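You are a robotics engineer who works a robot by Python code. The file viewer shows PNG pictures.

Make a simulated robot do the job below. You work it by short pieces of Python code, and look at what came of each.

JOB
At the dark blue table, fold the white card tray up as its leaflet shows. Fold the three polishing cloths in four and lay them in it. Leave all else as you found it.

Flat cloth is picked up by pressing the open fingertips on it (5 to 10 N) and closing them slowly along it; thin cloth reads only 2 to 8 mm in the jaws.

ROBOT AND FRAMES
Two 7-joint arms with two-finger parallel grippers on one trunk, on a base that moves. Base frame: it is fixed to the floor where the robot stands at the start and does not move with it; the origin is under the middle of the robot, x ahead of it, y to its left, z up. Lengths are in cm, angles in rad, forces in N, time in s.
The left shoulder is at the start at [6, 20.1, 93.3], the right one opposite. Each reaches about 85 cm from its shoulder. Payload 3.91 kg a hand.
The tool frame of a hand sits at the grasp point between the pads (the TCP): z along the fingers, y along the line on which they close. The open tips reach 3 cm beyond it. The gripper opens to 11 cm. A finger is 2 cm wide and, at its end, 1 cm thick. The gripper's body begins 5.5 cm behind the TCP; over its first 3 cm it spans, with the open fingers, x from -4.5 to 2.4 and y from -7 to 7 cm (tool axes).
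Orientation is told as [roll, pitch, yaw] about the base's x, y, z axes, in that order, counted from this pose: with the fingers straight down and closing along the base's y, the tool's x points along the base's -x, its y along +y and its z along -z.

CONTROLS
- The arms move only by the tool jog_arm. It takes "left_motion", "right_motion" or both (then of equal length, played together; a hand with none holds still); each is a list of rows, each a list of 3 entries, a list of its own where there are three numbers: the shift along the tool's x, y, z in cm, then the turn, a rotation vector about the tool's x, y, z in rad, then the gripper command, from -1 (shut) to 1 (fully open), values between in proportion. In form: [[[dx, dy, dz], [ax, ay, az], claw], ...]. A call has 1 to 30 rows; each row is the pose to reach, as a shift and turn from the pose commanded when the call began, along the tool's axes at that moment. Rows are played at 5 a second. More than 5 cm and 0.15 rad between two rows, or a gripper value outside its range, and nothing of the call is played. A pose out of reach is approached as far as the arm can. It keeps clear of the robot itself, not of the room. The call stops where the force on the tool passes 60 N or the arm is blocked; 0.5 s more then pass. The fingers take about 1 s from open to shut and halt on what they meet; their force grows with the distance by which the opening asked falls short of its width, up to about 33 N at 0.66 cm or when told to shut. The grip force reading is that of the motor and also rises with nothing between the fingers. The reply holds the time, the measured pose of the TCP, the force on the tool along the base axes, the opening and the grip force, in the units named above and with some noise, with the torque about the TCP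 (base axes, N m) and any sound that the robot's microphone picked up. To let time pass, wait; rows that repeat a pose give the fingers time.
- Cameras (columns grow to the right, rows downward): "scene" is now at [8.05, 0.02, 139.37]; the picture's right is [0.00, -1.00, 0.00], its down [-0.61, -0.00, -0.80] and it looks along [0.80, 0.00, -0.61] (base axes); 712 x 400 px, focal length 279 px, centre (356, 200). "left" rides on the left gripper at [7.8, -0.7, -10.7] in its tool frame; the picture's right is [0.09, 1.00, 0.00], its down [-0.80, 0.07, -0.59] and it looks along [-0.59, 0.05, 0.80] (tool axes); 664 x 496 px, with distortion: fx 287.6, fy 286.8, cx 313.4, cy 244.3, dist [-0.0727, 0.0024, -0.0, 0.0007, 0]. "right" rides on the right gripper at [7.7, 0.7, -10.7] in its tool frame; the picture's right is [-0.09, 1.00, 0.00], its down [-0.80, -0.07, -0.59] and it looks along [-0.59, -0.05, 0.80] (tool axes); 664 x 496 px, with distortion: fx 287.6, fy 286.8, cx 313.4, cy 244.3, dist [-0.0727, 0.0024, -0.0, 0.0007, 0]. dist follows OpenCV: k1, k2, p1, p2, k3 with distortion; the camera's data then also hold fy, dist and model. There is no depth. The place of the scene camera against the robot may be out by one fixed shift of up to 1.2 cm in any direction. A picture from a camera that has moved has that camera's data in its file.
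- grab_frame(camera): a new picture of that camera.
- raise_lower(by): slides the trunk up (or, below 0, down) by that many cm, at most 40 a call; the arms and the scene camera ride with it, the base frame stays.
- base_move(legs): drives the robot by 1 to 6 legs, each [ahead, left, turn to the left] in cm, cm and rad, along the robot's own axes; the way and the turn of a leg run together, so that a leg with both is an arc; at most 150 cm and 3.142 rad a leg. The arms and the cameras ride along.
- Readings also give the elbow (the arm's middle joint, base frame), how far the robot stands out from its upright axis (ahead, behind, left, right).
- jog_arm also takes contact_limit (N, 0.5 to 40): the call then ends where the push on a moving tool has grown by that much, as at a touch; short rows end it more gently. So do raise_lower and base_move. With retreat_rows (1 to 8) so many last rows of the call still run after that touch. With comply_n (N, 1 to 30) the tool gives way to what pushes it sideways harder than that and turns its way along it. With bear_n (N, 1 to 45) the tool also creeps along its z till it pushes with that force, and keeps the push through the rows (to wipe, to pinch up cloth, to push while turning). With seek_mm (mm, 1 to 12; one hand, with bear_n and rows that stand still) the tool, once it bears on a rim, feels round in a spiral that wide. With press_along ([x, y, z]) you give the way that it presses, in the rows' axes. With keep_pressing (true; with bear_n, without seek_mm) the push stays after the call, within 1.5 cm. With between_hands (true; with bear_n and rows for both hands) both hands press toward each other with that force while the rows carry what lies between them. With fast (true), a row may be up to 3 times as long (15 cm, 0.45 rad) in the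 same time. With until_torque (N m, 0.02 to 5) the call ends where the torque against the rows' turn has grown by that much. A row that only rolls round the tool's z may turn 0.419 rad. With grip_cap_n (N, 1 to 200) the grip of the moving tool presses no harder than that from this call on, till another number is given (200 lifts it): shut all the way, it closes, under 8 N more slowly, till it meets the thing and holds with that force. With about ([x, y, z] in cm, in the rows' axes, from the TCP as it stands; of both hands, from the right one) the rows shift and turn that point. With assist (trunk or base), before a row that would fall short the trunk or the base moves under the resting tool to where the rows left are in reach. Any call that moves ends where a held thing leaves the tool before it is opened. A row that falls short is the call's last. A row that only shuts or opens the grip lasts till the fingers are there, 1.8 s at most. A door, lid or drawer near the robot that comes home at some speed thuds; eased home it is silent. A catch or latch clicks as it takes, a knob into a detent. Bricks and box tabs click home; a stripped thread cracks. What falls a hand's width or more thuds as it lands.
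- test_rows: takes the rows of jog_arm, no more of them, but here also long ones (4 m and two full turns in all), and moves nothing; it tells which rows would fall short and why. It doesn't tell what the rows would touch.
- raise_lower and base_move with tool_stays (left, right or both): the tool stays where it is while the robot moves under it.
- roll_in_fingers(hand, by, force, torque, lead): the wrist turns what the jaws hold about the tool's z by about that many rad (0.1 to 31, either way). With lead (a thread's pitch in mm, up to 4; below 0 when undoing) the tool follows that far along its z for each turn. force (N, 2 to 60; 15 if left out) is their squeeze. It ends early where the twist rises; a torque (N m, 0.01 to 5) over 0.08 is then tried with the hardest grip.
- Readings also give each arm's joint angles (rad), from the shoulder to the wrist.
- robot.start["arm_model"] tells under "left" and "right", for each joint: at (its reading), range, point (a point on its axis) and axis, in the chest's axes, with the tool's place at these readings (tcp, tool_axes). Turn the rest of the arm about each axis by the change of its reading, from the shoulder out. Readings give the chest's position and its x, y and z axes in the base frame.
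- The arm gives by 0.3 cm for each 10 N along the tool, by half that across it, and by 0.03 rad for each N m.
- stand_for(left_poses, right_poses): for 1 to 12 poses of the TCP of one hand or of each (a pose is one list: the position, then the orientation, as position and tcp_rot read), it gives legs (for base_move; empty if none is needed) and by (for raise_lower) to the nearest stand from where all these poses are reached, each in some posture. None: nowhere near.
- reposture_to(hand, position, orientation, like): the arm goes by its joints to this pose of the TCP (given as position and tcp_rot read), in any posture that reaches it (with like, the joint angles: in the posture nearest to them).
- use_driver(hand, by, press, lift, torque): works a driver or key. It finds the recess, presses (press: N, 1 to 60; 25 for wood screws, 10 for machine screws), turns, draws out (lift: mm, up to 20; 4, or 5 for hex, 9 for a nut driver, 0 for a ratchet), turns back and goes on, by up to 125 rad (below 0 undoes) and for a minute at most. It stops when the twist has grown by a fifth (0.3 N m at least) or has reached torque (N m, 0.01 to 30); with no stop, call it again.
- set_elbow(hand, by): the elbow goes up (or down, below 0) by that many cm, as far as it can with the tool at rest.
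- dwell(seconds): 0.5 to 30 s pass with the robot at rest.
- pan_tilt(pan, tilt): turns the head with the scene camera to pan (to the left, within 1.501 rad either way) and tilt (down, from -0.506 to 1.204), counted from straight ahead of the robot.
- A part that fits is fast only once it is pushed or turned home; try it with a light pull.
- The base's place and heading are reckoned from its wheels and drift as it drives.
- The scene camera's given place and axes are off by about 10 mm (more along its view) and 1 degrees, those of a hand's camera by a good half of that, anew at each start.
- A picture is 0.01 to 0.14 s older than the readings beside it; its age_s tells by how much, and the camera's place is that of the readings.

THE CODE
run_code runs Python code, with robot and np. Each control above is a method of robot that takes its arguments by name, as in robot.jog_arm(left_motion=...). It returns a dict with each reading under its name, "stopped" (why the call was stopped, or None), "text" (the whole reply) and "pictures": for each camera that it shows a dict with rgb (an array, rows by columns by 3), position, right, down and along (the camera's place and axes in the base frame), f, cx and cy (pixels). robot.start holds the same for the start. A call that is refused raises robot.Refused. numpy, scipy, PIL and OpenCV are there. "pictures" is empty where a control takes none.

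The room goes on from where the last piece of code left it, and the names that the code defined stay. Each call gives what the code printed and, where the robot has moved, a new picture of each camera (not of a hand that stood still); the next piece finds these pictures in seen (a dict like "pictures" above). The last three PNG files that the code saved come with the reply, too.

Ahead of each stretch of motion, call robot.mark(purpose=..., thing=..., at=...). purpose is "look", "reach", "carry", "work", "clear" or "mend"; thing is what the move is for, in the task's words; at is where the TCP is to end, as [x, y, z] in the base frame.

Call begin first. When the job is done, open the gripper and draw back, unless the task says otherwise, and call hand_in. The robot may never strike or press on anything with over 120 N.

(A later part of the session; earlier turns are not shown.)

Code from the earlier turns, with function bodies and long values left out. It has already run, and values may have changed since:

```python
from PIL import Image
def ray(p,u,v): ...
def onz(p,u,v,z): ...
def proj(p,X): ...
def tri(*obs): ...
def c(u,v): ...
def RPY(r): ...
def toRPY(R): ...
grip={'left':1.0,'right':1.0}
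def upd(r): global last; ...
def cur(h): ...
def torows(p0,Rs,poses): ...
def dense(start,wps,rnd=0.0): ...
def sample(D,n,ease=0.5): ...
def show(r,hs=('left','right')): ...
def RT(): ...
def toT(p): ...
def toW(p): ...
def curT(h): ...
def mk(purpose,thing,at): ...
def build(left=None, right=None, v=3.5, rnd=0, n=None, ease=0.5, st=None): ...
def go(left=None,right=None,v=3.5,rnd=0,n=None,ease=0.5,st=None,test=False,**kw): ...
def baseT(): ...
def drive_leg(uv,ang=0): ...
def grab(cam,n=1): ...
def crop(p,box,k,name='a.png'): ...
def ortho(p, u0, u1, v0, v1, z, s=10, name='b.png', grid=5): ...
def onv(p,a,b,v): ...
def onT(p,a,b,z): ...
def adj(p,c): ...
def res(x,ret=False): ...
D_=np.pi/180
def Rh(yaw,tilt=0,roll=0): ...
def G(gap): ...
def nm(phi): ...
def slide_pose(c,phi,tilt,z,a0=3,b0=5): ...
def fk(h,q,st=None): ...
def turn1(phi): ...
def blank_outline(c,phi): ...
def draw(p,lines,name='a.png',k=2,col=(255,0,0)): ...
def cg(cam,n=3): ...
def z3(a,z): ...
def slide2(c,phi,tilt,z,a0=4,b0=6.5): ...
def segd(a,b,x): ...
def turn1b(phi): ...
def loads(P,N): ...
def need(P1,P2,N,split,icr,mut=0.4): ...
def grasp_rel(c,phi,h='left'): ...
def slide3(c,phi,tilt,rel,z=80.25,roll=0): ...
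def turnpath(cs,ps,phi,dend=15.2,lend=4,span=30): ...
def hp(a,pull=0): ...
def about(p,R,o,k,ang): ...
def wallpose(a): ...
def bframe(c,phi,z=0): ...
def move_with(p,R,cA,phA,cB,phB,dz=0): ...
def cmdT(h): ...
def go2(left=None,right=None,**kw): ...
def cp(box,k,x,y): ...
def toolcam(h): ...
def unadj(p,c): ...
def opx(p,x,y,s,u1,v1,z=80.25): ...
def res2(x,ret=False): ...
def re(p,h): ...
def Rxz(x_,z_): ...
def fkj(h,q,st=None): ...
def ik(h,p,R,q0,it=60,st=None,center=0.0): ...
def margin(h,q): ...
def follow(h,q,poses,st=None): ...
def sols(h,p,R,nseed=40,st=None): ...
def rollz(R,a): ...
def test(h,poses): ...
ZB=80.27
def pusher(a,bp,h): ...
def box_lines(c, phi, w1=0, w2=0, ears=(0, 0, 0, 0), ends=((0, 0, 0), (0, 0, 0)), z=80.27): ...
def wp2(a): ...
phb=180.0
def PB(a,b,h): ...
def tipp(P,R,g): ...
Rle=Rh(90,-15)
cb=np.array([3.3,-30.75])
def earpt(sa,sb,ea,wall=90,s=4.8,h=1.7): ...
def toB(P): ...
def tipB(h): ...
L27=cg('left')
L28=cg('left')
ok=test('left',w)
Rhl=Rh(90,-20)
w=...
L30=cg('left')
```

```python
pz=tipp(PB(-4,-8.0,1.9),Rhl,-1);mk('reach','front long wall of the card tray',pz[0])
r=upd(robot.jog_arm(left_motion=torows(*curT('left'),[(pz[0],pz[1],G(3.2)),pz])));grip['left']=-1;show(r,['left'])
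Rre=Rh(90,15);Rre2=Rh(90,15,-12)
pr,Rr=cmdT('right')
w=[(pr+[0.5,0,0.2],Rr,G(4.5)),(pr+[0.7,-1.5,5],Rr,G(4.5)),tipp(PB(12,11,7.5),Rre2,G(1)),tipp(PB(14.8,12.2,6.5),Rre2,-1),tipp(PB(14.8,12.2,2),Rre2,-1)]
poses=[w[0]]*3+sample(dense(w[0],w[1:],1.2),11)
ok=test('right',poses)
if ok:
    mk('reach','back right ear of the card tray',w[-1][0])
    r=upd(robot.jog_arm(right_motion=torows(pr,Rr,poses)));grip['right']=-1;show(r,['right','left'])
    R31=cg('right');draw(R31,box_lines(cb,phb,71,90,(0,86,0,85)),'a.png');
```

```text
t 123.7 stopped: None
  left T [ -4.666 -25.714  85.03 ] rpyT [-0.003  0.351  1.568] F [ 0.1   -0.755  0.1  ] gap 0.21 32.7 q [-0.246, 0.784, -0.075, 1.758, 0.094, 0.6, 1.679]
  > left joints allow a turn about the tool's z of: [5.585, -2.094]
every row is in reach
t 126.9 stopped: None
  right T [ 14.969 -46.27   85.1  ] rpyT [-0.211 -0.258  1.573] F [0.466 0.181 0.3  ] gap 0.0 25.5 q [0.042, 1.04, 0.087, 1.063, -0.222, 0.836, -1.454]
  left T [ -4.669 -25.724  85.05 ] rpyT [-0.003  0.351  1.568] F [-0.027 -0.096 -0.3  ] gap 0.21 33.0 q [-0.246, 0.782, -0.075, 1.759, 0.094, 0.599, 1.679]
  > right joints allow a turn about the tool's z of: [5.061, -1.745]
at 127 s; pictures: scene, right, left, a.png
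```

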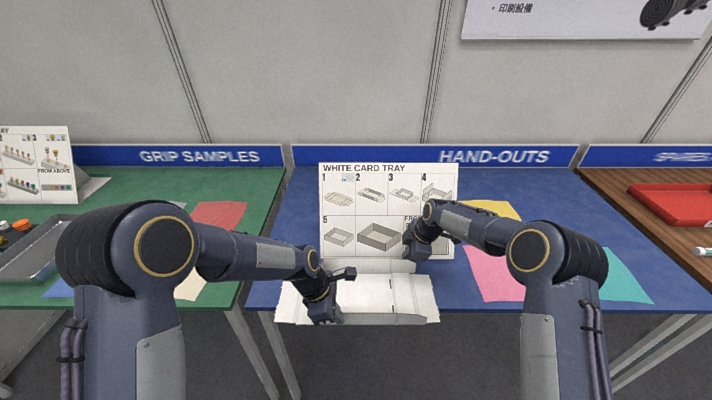

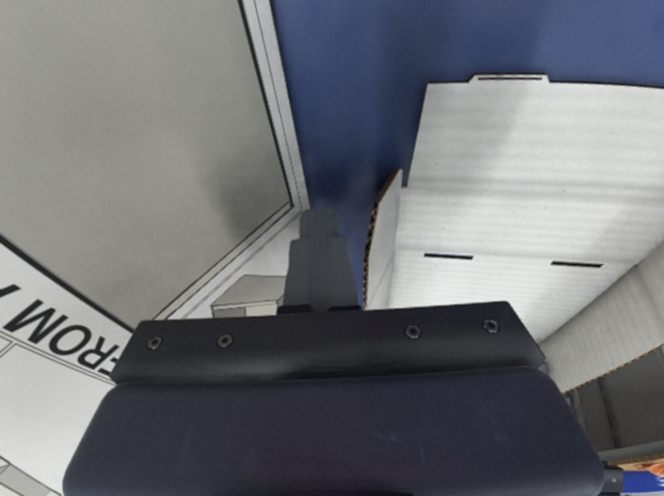

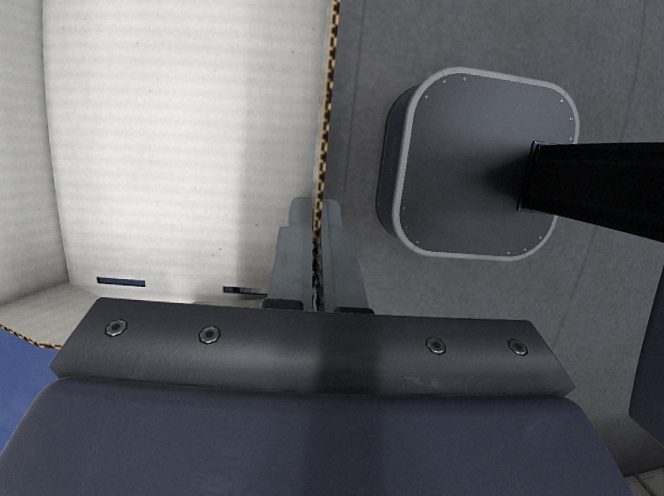

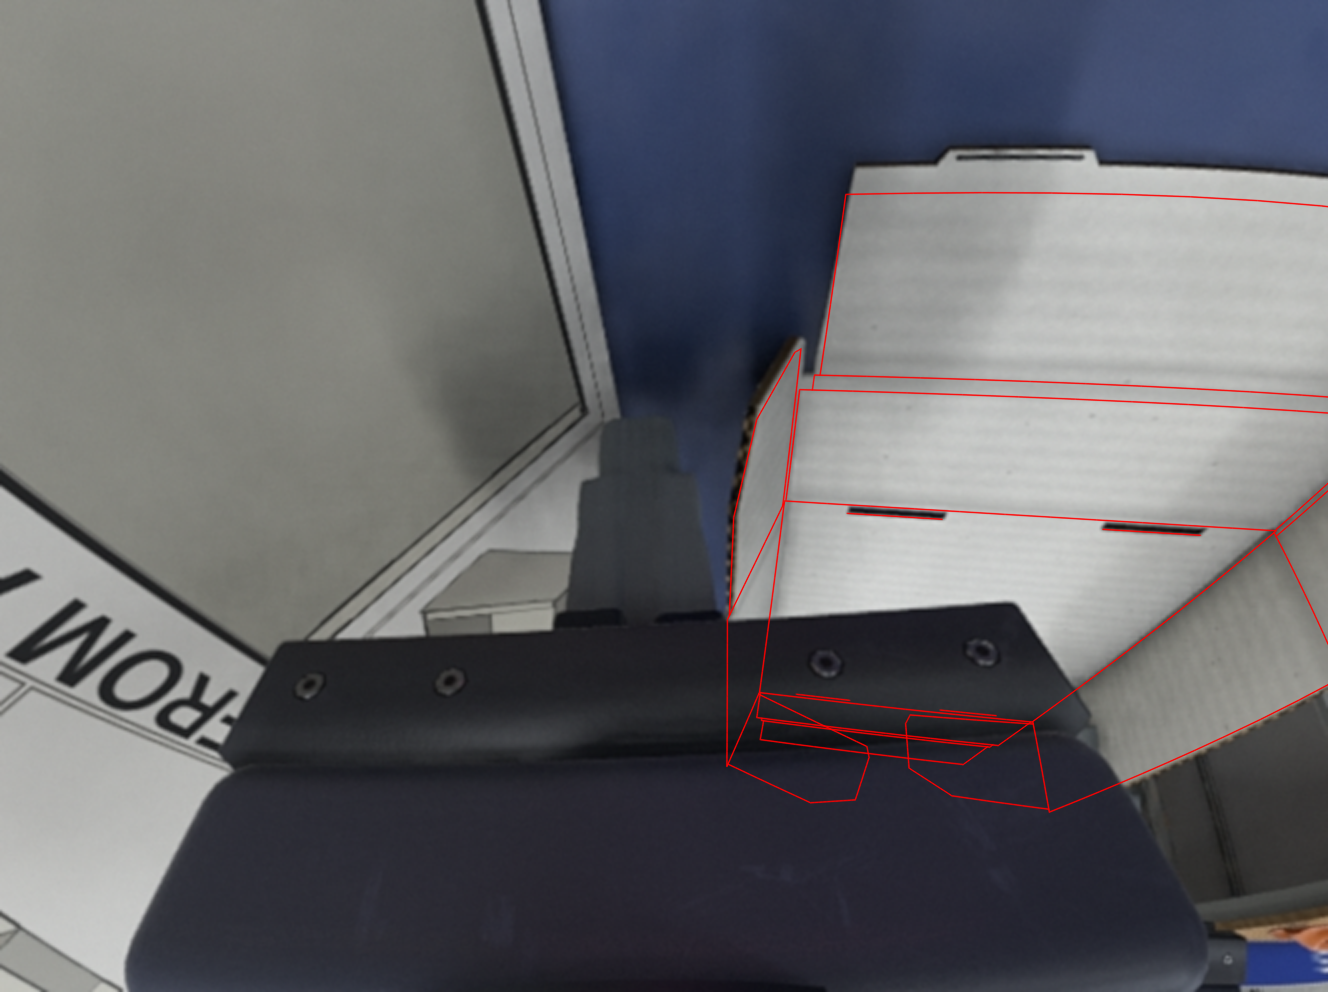

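```python
es=list(range(10,167,12))
w=[tipp(earpt(1,1,ea,70),Rh(90,15,-12*max(0,1-ea/90)),-1) for ea in es]+[tipp(PB(5.5,6.5,1.7),Rre,-1)]
ok=test('right',w)
if ok:
    mk('work','back right ear of the card tray',w[-1][0])
    r=go2(right=w,v=1.0,rnd=0.5,ease=0.3,contact_limit=5)
    R32=cg('right');draw(R32,box_lines(cb,phb,64,90,(165,86,0,85)),'a.png');
if ok and r['stopped'] is None:
    Rre3=Rh(90,22)
    w=[tipp(PB(7.5,3.8,2.3),Rre,-1),tipp(PB(11.5,1.3,4),Rre,-1),tipp(PB(14,-5,7),Rre3,-1),tipp(PB(14.8,-10.6,6.8),Rre3,-1),tipp(PB(14.8,-10.6,2.0),Rre3,-1)]
    mk('reach','front right ear of the card tray',w[-1][0])
    r=go2(right=w,v=2.4,rnd=1.2)
    R33=cg('right');draw(R33,box_lines(cb,phb,70,90,(85,86,0,85)),'b.png');
```

```text
every row is in reach
t 134.0 stopped: None
  right T [  9.702 -37.006  84.9  ] rpyT [-0.002 -0.262  1.574] F [ 0.196 -0.782 -0.1  ] gap 0.0 26.3 q [-0.108, 1.084, 0.098, 1.082, -0.208, 0.998, -1.304]
  > right joints allow a turn about the tool's z of: [4.887, -1.92]
t 137.2 stopped: None
  right T [ -7.264 -46.566  85.12 ] rpyT [ 0.002 -0.387  1.567] F [ 0.632  0.031 -0.3  ] gap 0.0 25.7 q [0.197, 0.641, 0.161, 1.885, -0.101, 0.625, -1.552]
  > right joints allow a turn about the tool's z of: [5.585, -2.269]
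at 137 s; pictures: scene, right, a.png, b.png
```

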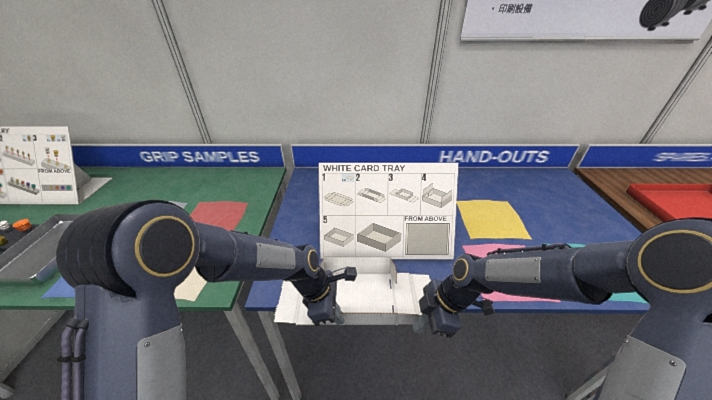

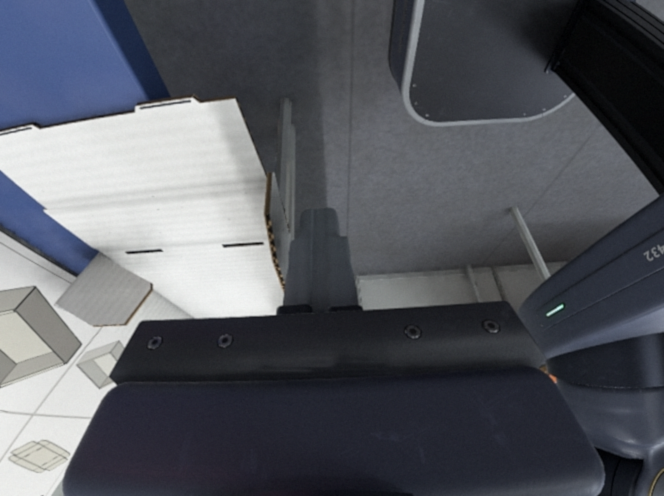

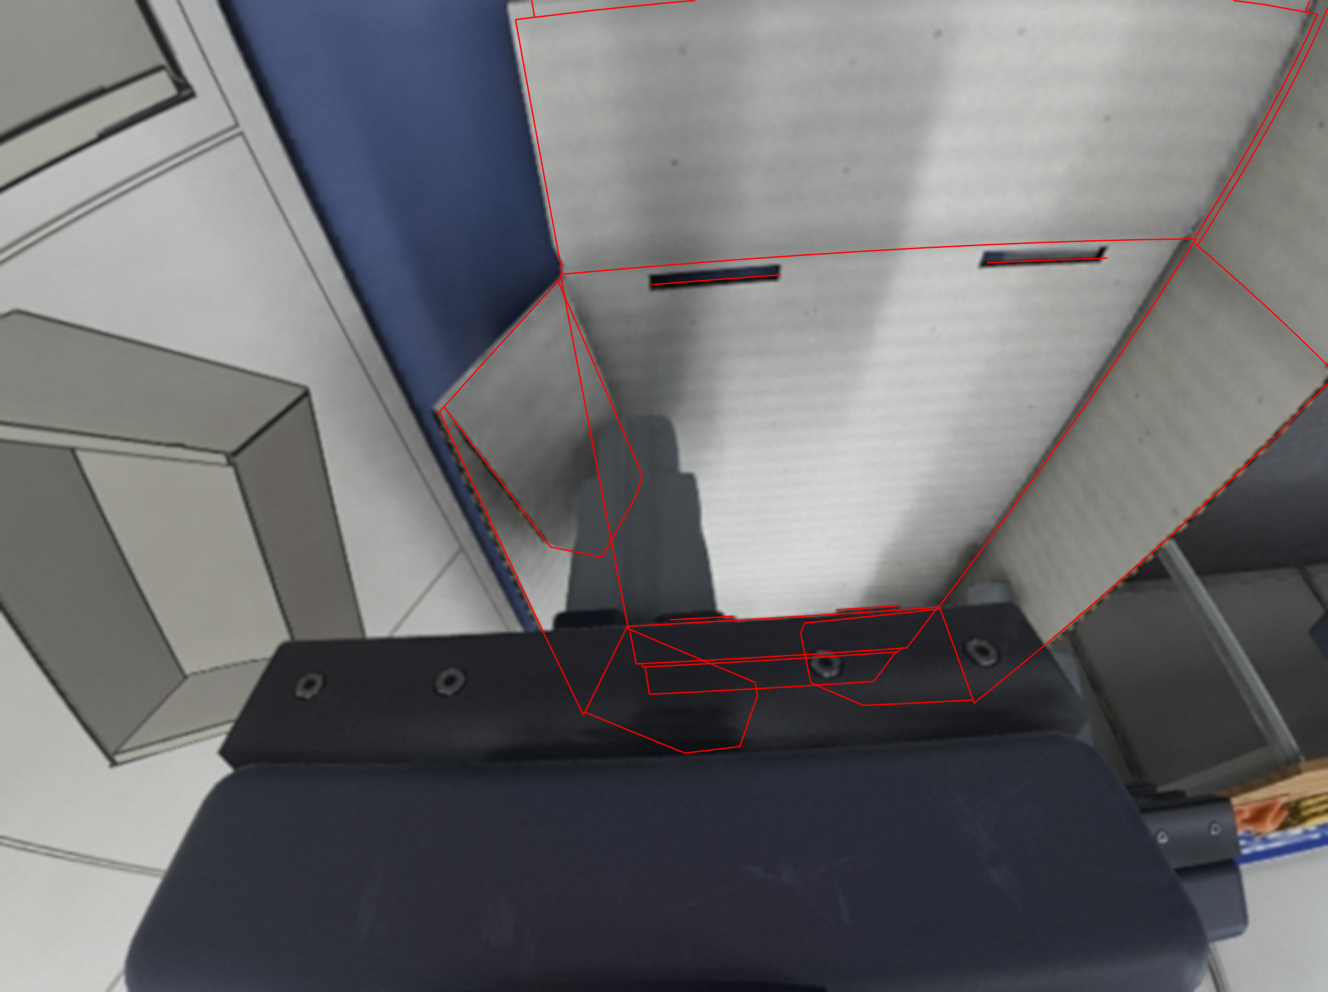

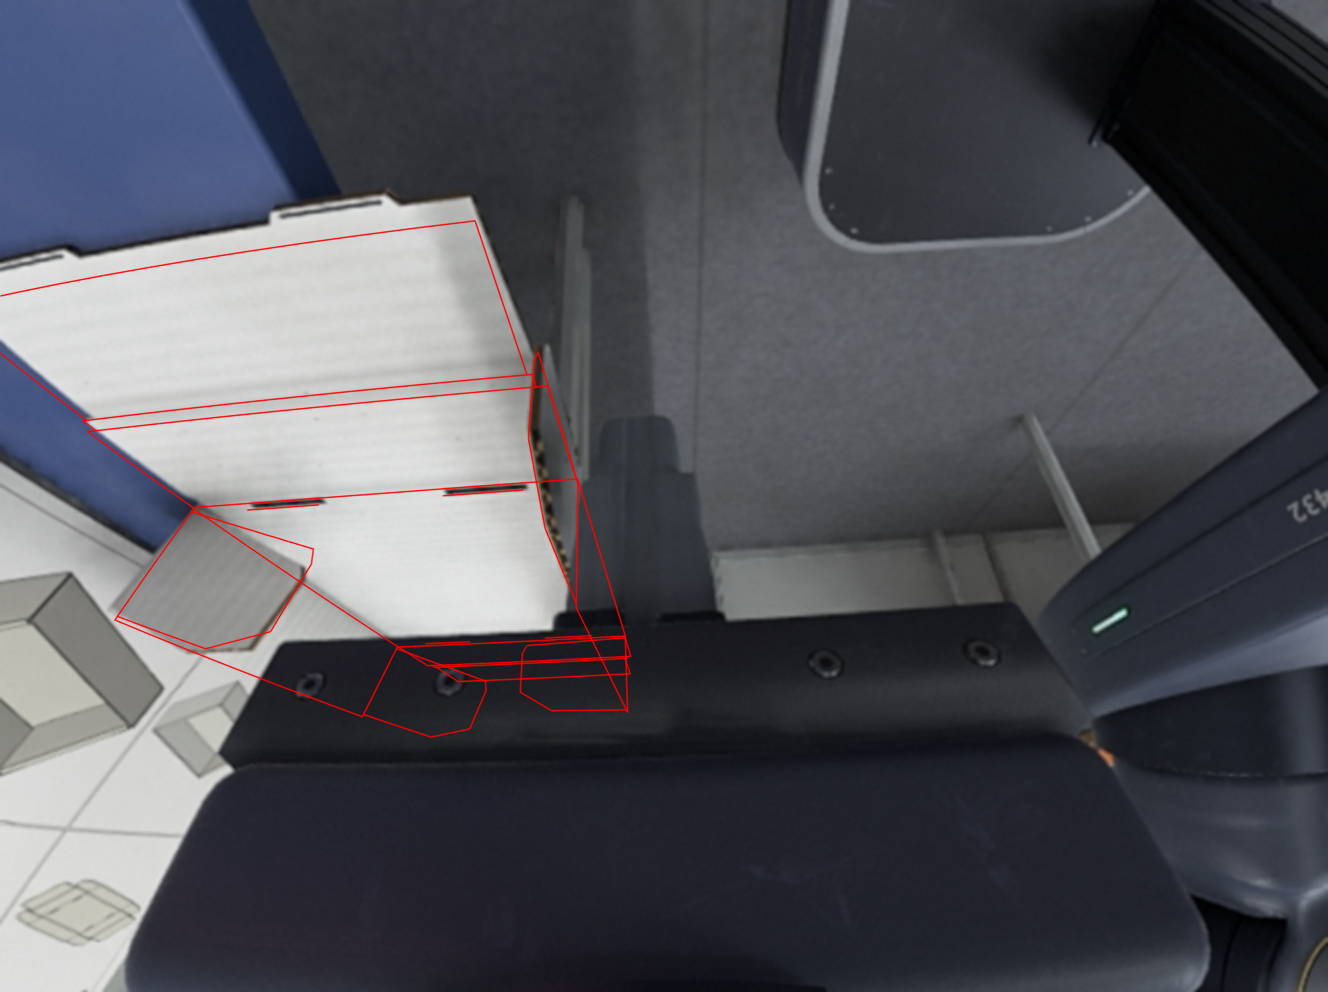

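```python
def box_lines(c,phi,w1=0,w2=0,ears=(0,0,0,0),ends=((0,0,0),(0,0,0)),z=80.27):
    o,A=bframe(np.array(c,float),phi,z);Ls=[];Aa,Bb,Hw=10.1,7.95,5.05
    Ls.append([(Aa,Bb,0),(-Aa,Bb,0),(-Aa,-Bb,0),(Aa,-Bb,0),(Aa,Bb,0)])
    for sa in(1,-1):
        for sb in(1,-1): Ls.append([(sa*9.65,sb*2.6,0),(sa*9.65,sb*5.8,0)])
    for i,(sb,wa) in enumerate(((1,w1),(-1,w2))):
        up=np.array([0,sb*np.cos(wa*D_),np.sin(wa*D_)]);nin=np.array([0,-sb*np.sin(wa*D_),np.cos(wa*D_)])
        b0=np.array([0,sb*Bb,0]);e=np.array([10.0,0,0])
        Ls.append([b0+e,b0+e+Hw*up,b0-e+Hw*up,b0-e])
        for j,sa in enumerate((1,-1)):
            ea=ears[2*i+j]*D_;dv=sa*np.cos(ea)*np.array([1.,0,0])+np.sin(ea)*nin;r0=b0+sa*e
            Ls.append([r0+s*dv+t*up for s,t in((0,.15),(7.0,.15),(7.35,.7),(7.35,3.3),(5.1,4.6),(0,4.9))])
    for sa,(t1,t2,t3) in zip((1,-1),ends):
        P=np.array([sa*(Aa+0.05),0,0]);an=0
        for t,l,hw in((t1,5.25,7.95),(t2,0.7,7.6),(t3,5.3,7.45)):
            an+=t*D_;Q=P+l*np.array([sa*np.cos(an),0,np.sin(an)]);e=np.array([0,hw,0]);Ls.append([P+e,Q+e,Q-e,P-e]);P=Q
    return [np.array(l,float)@A.T+o for l in Ls]
crop(R33,(30,220,230,350),7,'a.png')
for wa in(62,65,68):
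    for ea in(85,95,105):
        l=box_lines(cb,phb,wa,90,(ea,86,0,85))[6];print(wa,ea,((proj(R33,toW(l[[1,3,4,5]]))-[30,220]+0.5)*7).round(0).tolist())
```

```text
62 85 [[838.0, 462.0], [651.0, 752.0], [429.0, 773.0], [161.0, 597.0]]
62 95 [[903.0, 507.0], [732.0, 787.0], [492.0, 796.0], [161.0, 597.0]]
62 105 [[947.0, 540.0], [791.0, 808.0], [540.0, 811.0], [161.0, 597.0]]
65 85 [[861.0, 432.0], [689.0, 724.0], [462.0, 759.0], [174.0, 607.0]]
65 95 [[924.0, 478.0], [768.0, 760.0], [524.0, 783.0], [174.0, 607.0]]
65 105 [[967.0, 513.0], [824.0, 783.0], [571.0, 799.0], [174.0, 607.0]]
68 85 [[883.0, 402.0], [726.0, 694.0], [495.0, 743.0], [189.0, 615.0]]
68 95 [[944.0, 449.0], [803.0, 731.0], [556.0, 768.0], [189.0, 615.0]]
68 105 [[985.0, 486.0], [856.0, 757.0], [602.0, 785.0], [189.0, 615.0]]
at 137 s; pictures: a.png
```

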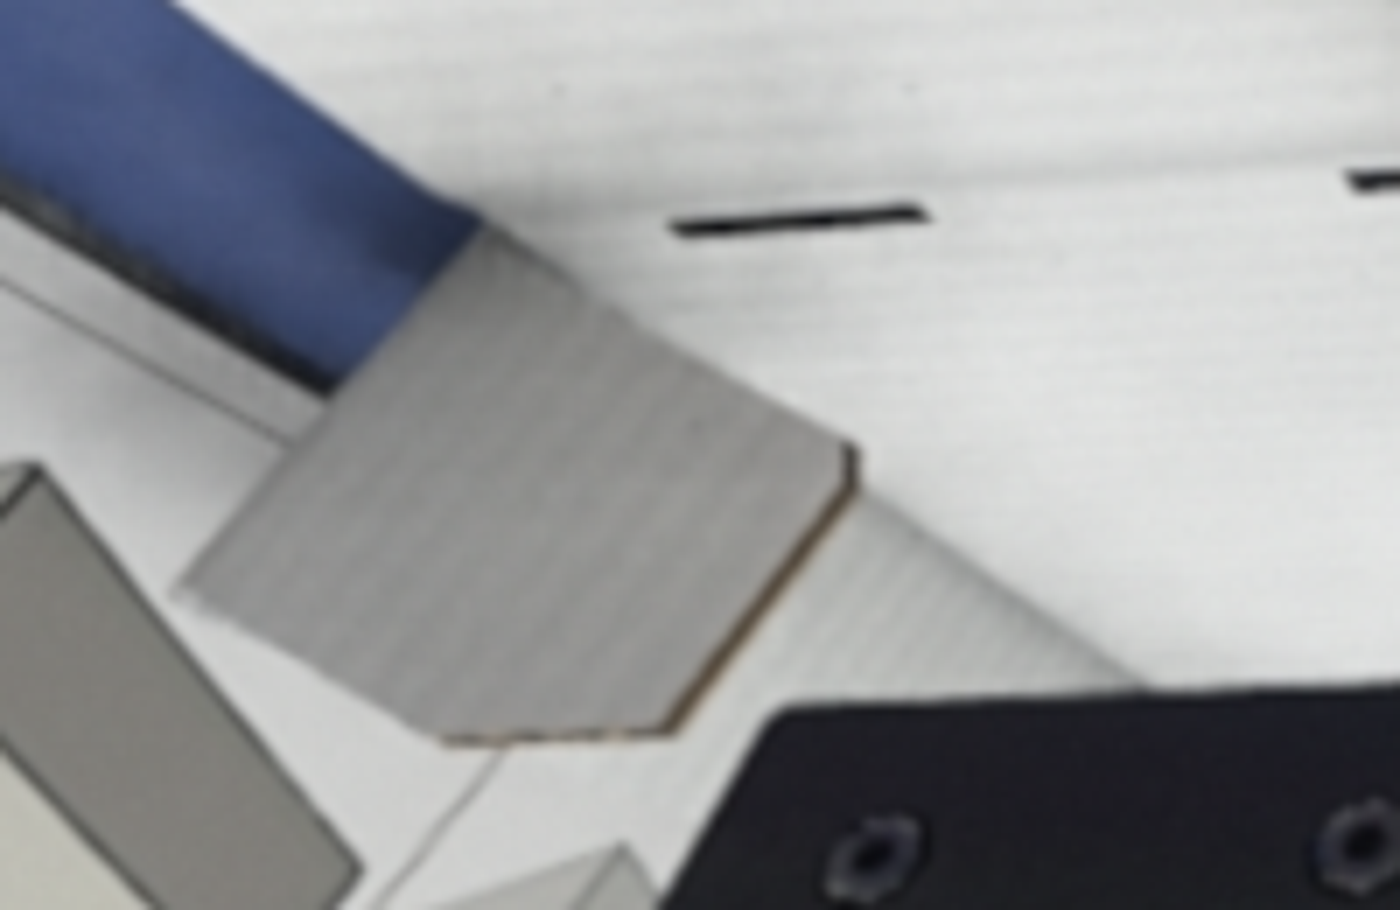

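```python
w=[tipp(earpt(1,-1,ea,90),Rre3,-1) for ea in es]
ok=test('right',w)
if ok:
    mk('work','front right ear of the card tray',w[-1][0])
    r=go2(right=w,v=1.0,rnd=0.5,ease=0.3,contact_limit=5)
    R34=cg('right');draw(R34,box_lines(cb,phb,65,90,(84,86,166,85)),'a.png');
```

```text
every row is in reach
t 144.0 stopped: None
  right T [ -2.267 -37.508  84.71 ] rpyT [ 0.002 -0.387  1.567] F [ 1.102 -0.516  0.3  ] gap 0.0 25.9 q [-0.023, 0.82, 0.148, 1.676, -0.119, 0.648, -1.346]
  > right joints allow a turn about the tool's z of: [5.236, -2.269]
at 144 s; pictures: scene, right, a.png
```

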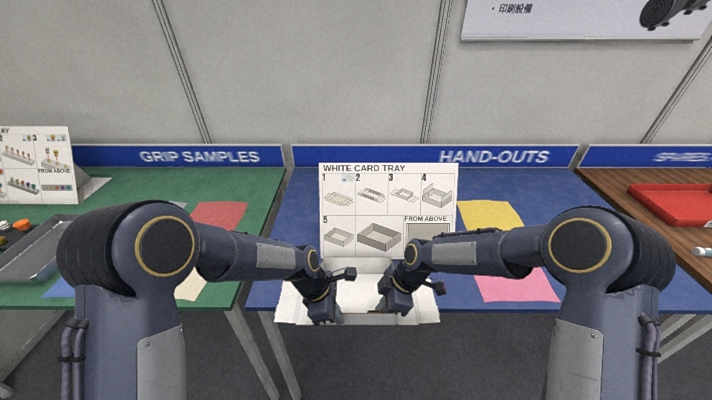

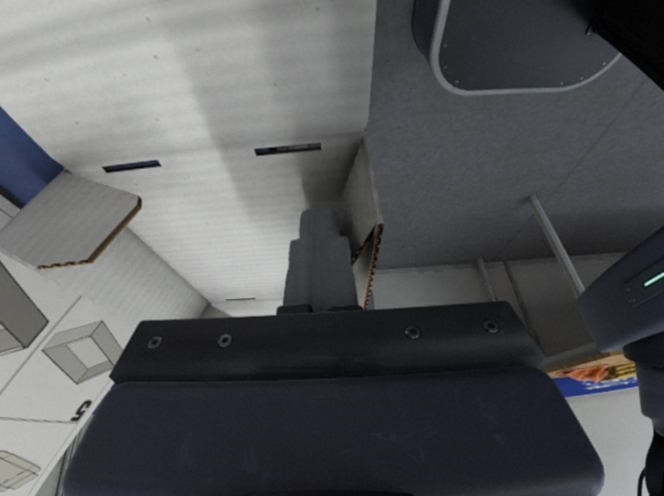

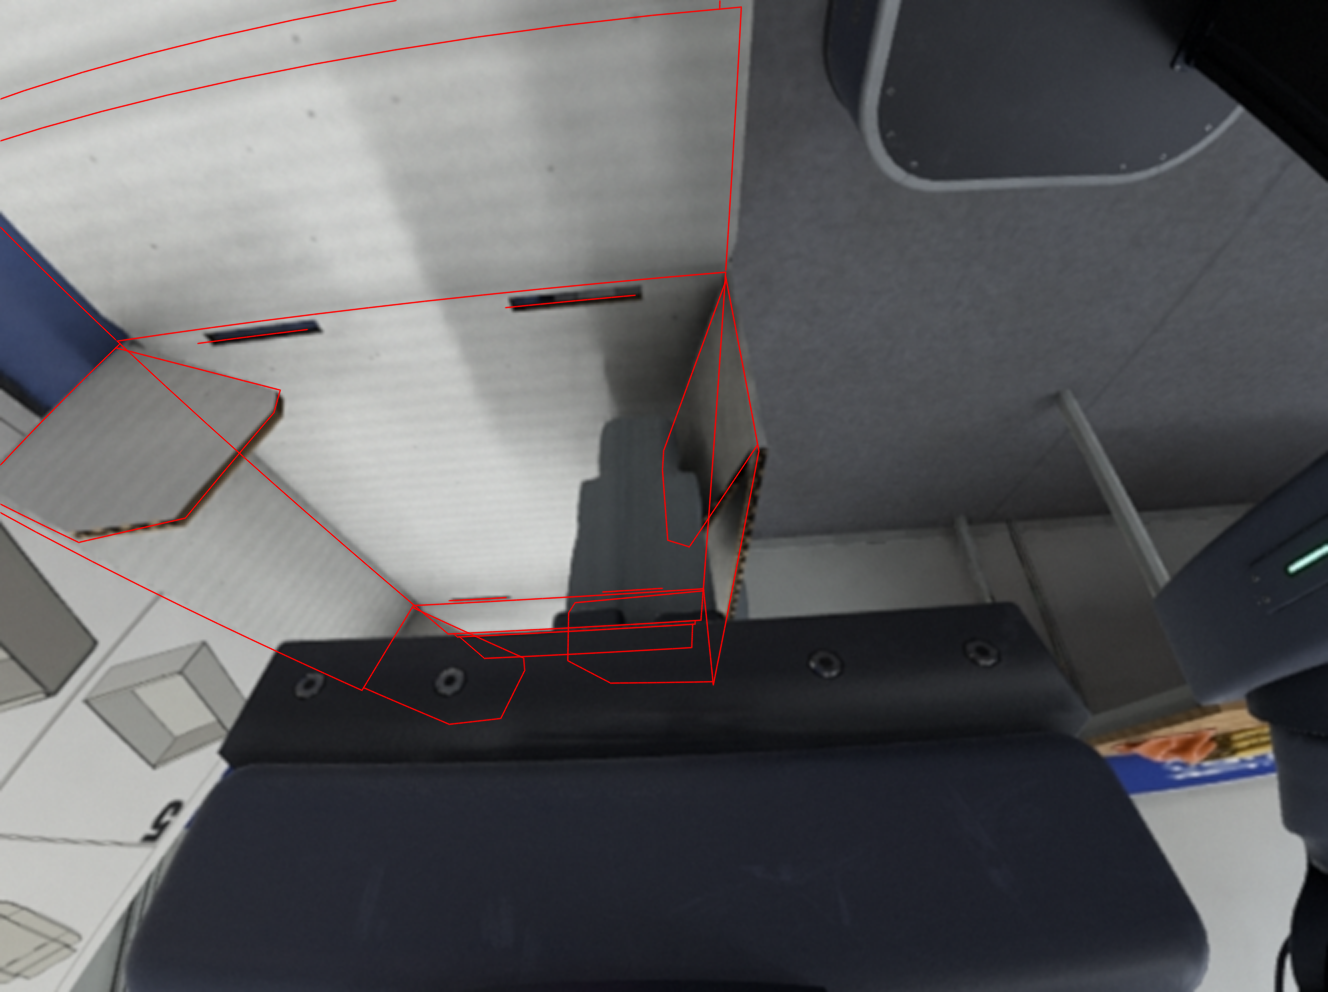

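```python
def Rend(sa,roll,tilt): return Rh(0,tilt,sa*roll)
def byK(sa,K,R,back,off,g):
    # K: point on the upper finger's outer face, 'back' from the tip and 'off' from the middle plane
    return (K+(back-3)*R[:,2]-sa*off*R[:,1],R,g)
Ra=Rend(1,40,15)
w=[tipp(PB(7.5,-3.5,2.3),Rre3,-1),tipp(PB(11.5,-2.5,4),Rre3,-1),tipp(PB(15,-3,6.5),Rre3,-1),tipp(PB(23,-6,5),Rend(1,32,18),-1),byK(1,PB(24.5,-6.2,0.5),Ra,4,1.5,-1),byK(1,PB(22.6,-6.2,-0.4),Ra,4,1.5,-1)]
ok=test('right',w)
if ok:
    mk('reach','right end wall of the card tray',w[-1][0])
    r=go2(right=w,v=3.0,rnd=1.0)
    R35=cg('right');draw(R35,box_lines(cb,phb,65,90,(84,86,85,85)),'a.png');
```

```text
every row is in reach
t 149.1 stopped: None
  right T [ -2.418 -53.884  78.19 ] rpyT [ 0.693 -0.265  0.001] F [ 0.412 -0.012  0.   ] gap 0.0 25.5 q [0.517, 0.862, 0.105, 1.693, 0.579, 0.635, -1.063]
  > right joints allow a turn about the tool's z of: [4.363, -3.142]
at 149 s; pictures: scene, right, a.png
```

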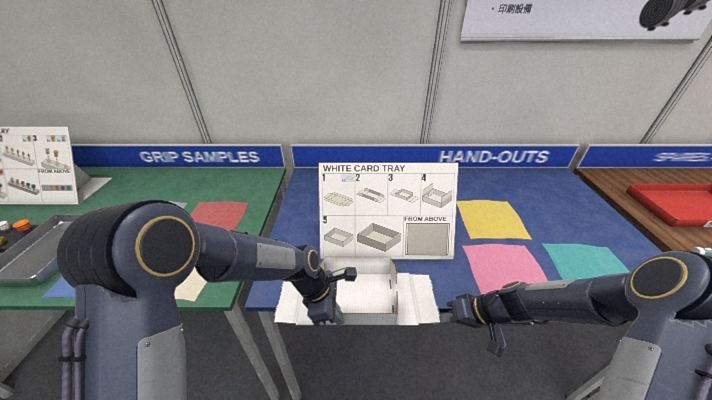

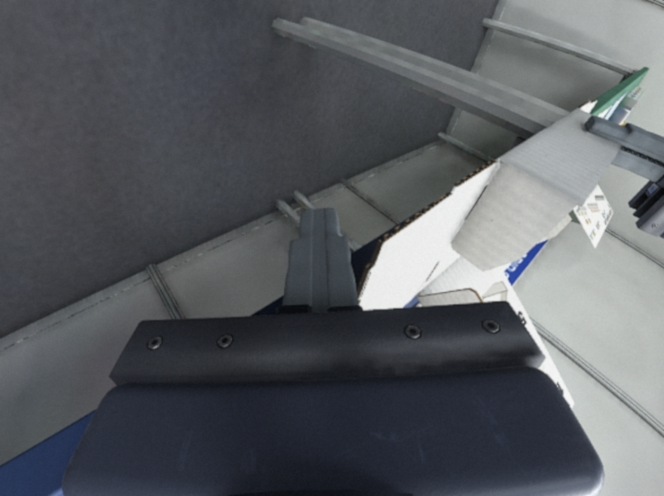

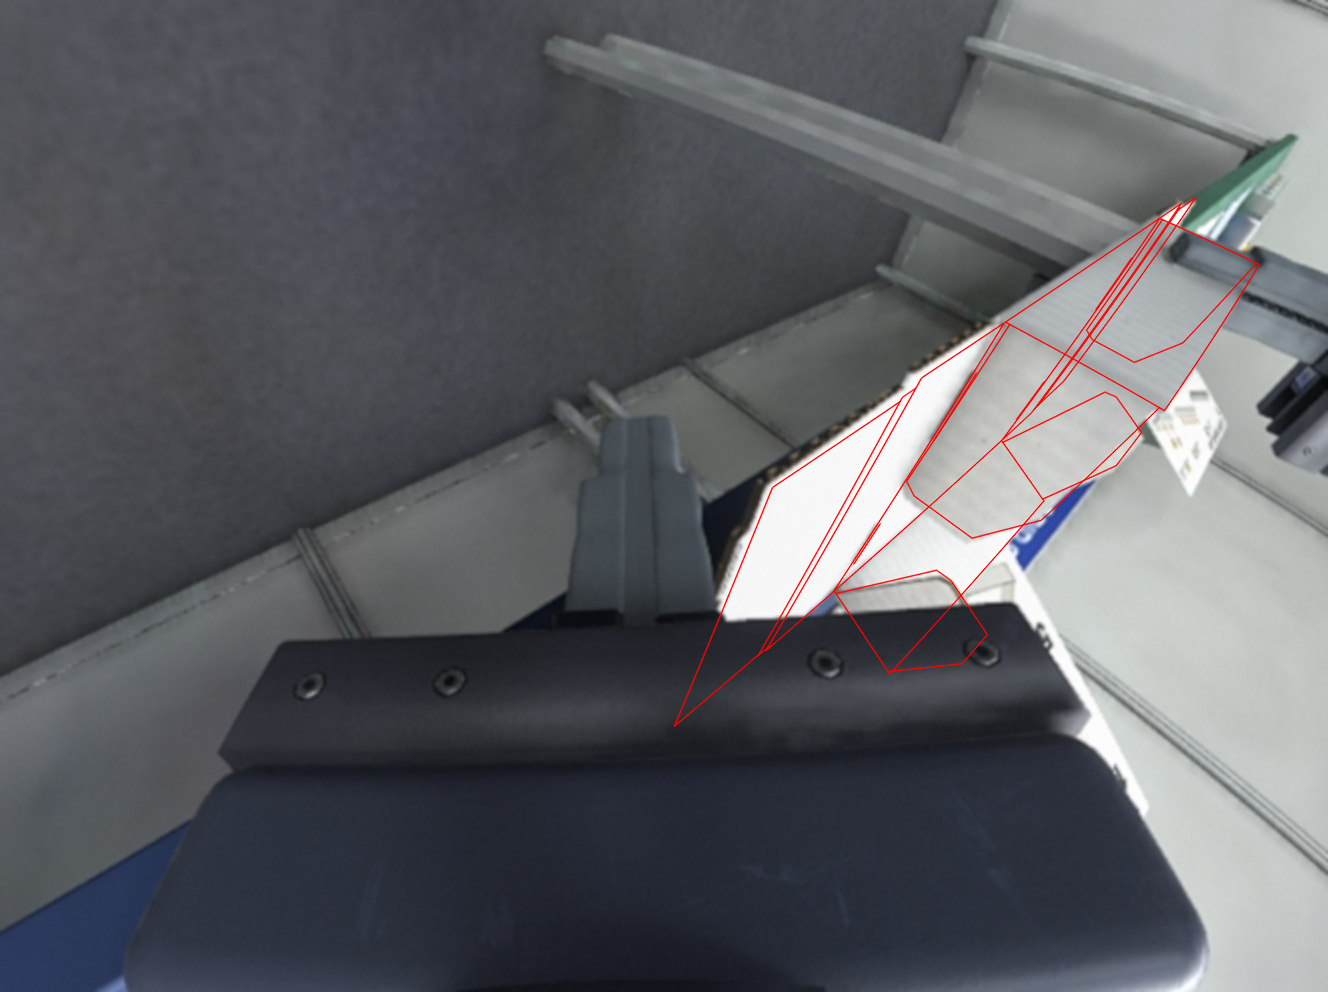

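```python
def Eedge(sa,t,b=-6.2,r=11.65): return PB(sa*(10.15+r*np.cos(t*D_)+0.1*np.sin(t*D_)),b,r*np.sin(t*D_)-0.15*np.cos(t*D_))
w=[byK(1,Eedge(1,t),Ra,4,1.5,-1) for t in range(0,51,5)]
ok=test('right',w)
if ok:
    mk('work','right end wall of the card tray',w[-1][0])
    r=go2(right=w,v=0.9,rnd=0.3,ease=0.3,contact_limit=10);show(r,['left'])
    R36=cg('right');draw(R36,box_lines(cb,phb,65,90,(84,86,85,85),((50,0,0),(0,0,0))),'a.png');
    def sview(lines,name='b.png'):
        p=cg('scene');im=draw(p,lines,None,6);q=proj(p,toW(PB(0,0,3)))[0];x0,y0=int(q[0]*6),int(q[1]*6)
        Image.fromarray(im[max(0,y0-450):y0+330,max(0,x0-650):x0+650]).save(name)
    sview(box_lines(cb,phb,65,90,(84,86,85,85),((50,0,0),(0,0,0))))
```

```text
every row is in reach
t 153.9 stopped: None
  right T [ -2.435 -49.05   87.51 ] rpyT [ 0.696 -0.258  0.006] F [ 1.063 -1.025 -1.1  ] gap 0.0 26.0 q [0.342, 0.646, 0.098, 1.796, 0.56, 0.677, -0.84]
  > right joints allow a turn about the tool's z of: [4.189, -3.491]
t 153.9 stopped: None
  left T [ -4.674 -25.743  85.06 ] rpyT [-0.004  0.356  1.568] F [-0.089  1.167  1.1  ] gap 0.21 33.4 q [-0.237, 0.785, -0.07, 1.759, 0.099, 0.595, 1.672]
  > right joints allow a turn about the tool's z of: [4.189, -3.491]
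at 154 s; pictures: scene, right, a.png, b.png
```

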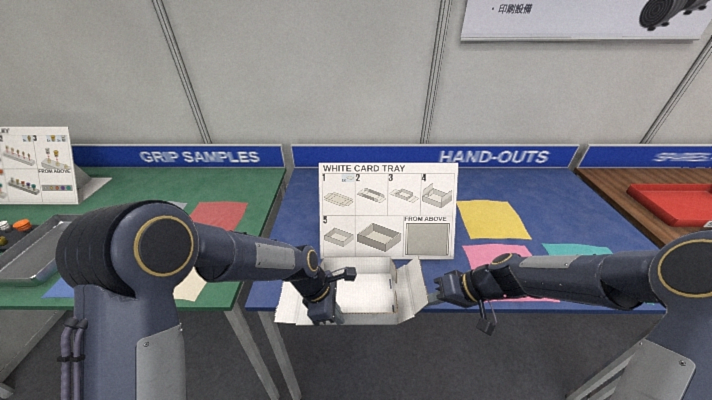

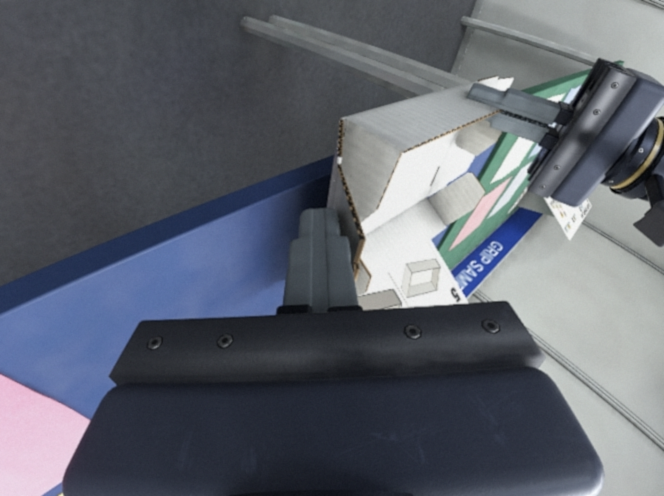

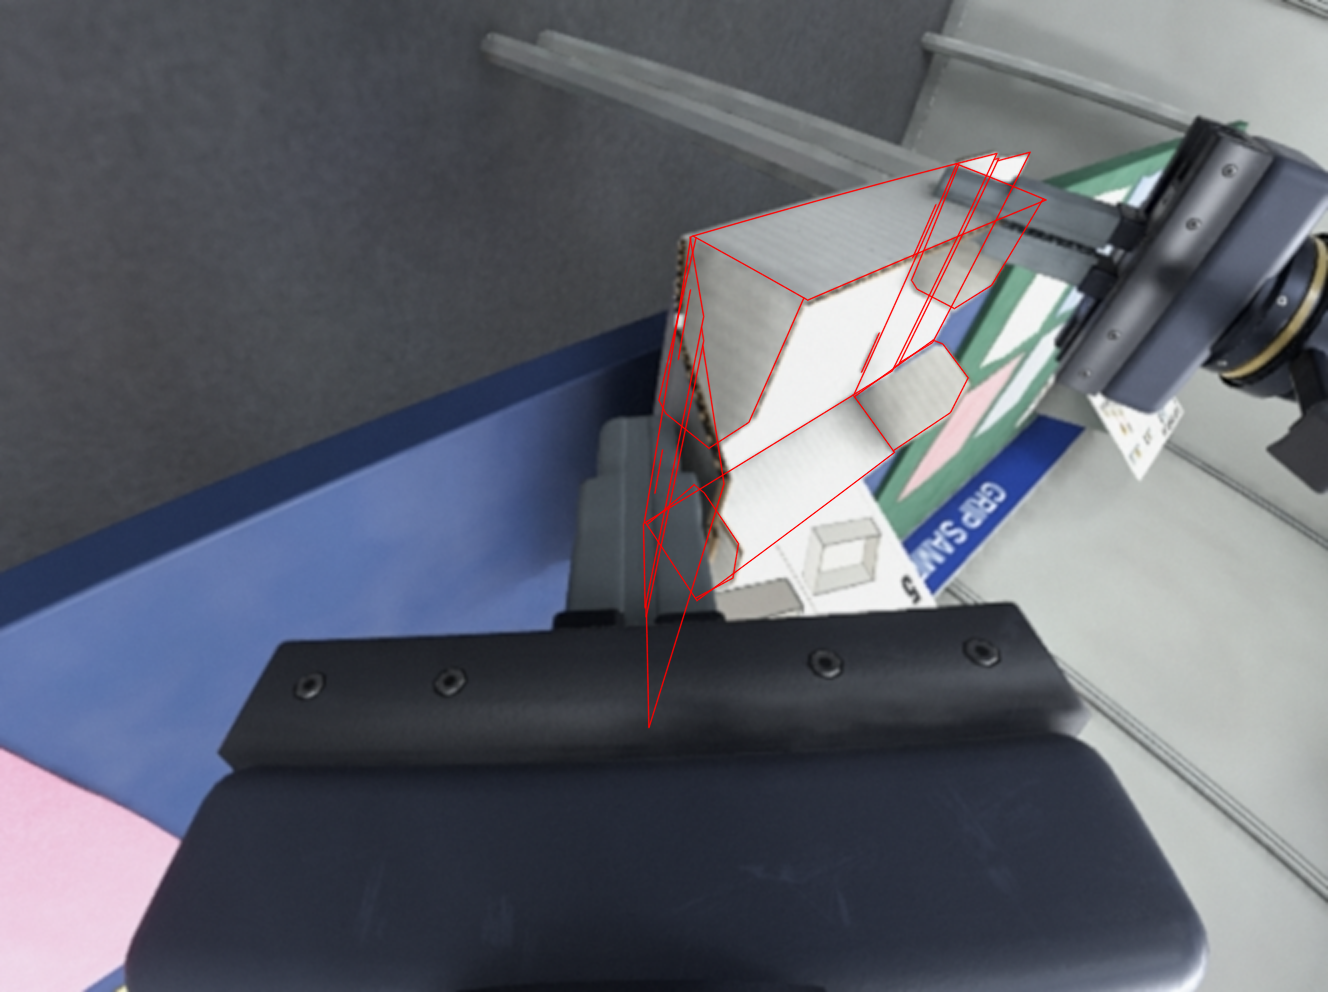

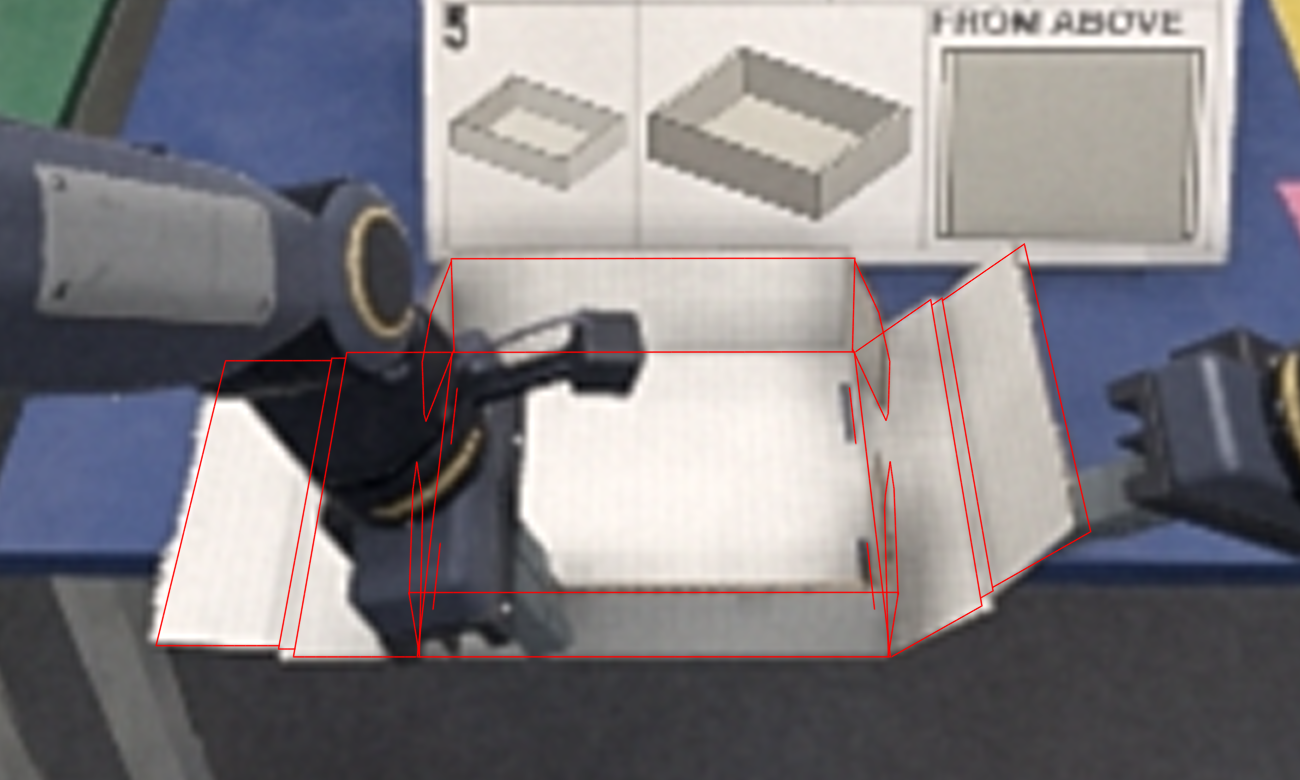

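```python
def byTi(sa,x_,h_,b,R,gap):
    # Ti: pad-side tip corner of the inner (upper) finger, x_ measured outward from the end crease
    return (PB(sa*(10.15+x_),b,h_)-3*R[:,2]-sa*gap/2*R[:,1],R,G(gap) if gap>0 else -1)
def onplane(sa,org,ang,rho,tau,tilt,gap,b,th=0.22):
    # panel from org at angle ang (0 = flat outward, 90 = upright, 180 = flat inward); finger touches its outer face at rho
    d_=np.array([np.cos(ang*D_),np.sin(ang*D_)]);no=np.array([d_[1],-d_[0]])
    yv=np.array([-np.cos(tau*D_),np.sin(tau*D_)]);P=np.array(org)+rho*d_+th*no
    Ti=P-0.85*yv if yv@no<0 else P
    return byTi(sa,Ti[0],Ti[1],b,Rend(sa,tau,tilt),gap)
pr,Rr=curT('right');print(toB(pr+3*Rr[:,2]+0.85*Rr[:,1]))
w=[onplane(1,(0,0),t,r_,40,ti,g,b) for t,r_,ti,g,b in((56,7.7,14,0.6,-5.2),(64,7.7,12,1.8,-4.6),(72,7.8,10,3,-4),(80,8.1,8,4.2,-3.4),(88,8.6,6,5,-2.8))]
w+=[onplane(1,(0,5.25),a_,3.9,ta,ti,5,-2.5) for a_,ta,ti in((98,39,5),(110,37,4),(122,35,3),(135,32,2))]
ok=test('right',w)
if ok:
    mk('work','right end wall of the card tray',w[-1][0])
    r=go2(right=w,v=0.9,rnd=0.3,ease=0.3,contact_limit=12);show(r,['left'])
    ml=box_lines(cb,phb,70,90,(90,86,90,85),((90,45,0),(0,0,0)))
    R37=cg('right');draw(R37,ml,'a.png');sview(ml)
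```

```text
[15.722 -5.302  5.541]
every row is in reach
t 157.7 stopped: None
  right T [  0.829 -42.809  89.26 ] rpyT [ 0.557 -0.037  0.001] F [-0.085 -4.753  0.   ] gap 4.96 0.1 q [-0.031, 0.735, -0.089, 1.58, 0.365, 0.836, -0.297]
  > right joints allow a turn about the tool's z of: [3.665, -3.665]
t 157.7 stopped: None
  left T [ -4.64  -25.586  85.05 ] rpyT [-0.005  0.353  1.577] F [0.87  4.222 0.4  ] gap 0.21 32.7 q [-0.241, 0.782, -0.075, 1.763, 0.098, 0.592, 1.679]
  > right joints allow a turn about the tool's z of: [3.665, -3.665]
at 158 s; pictures: scene, right, a.png, b.png
```

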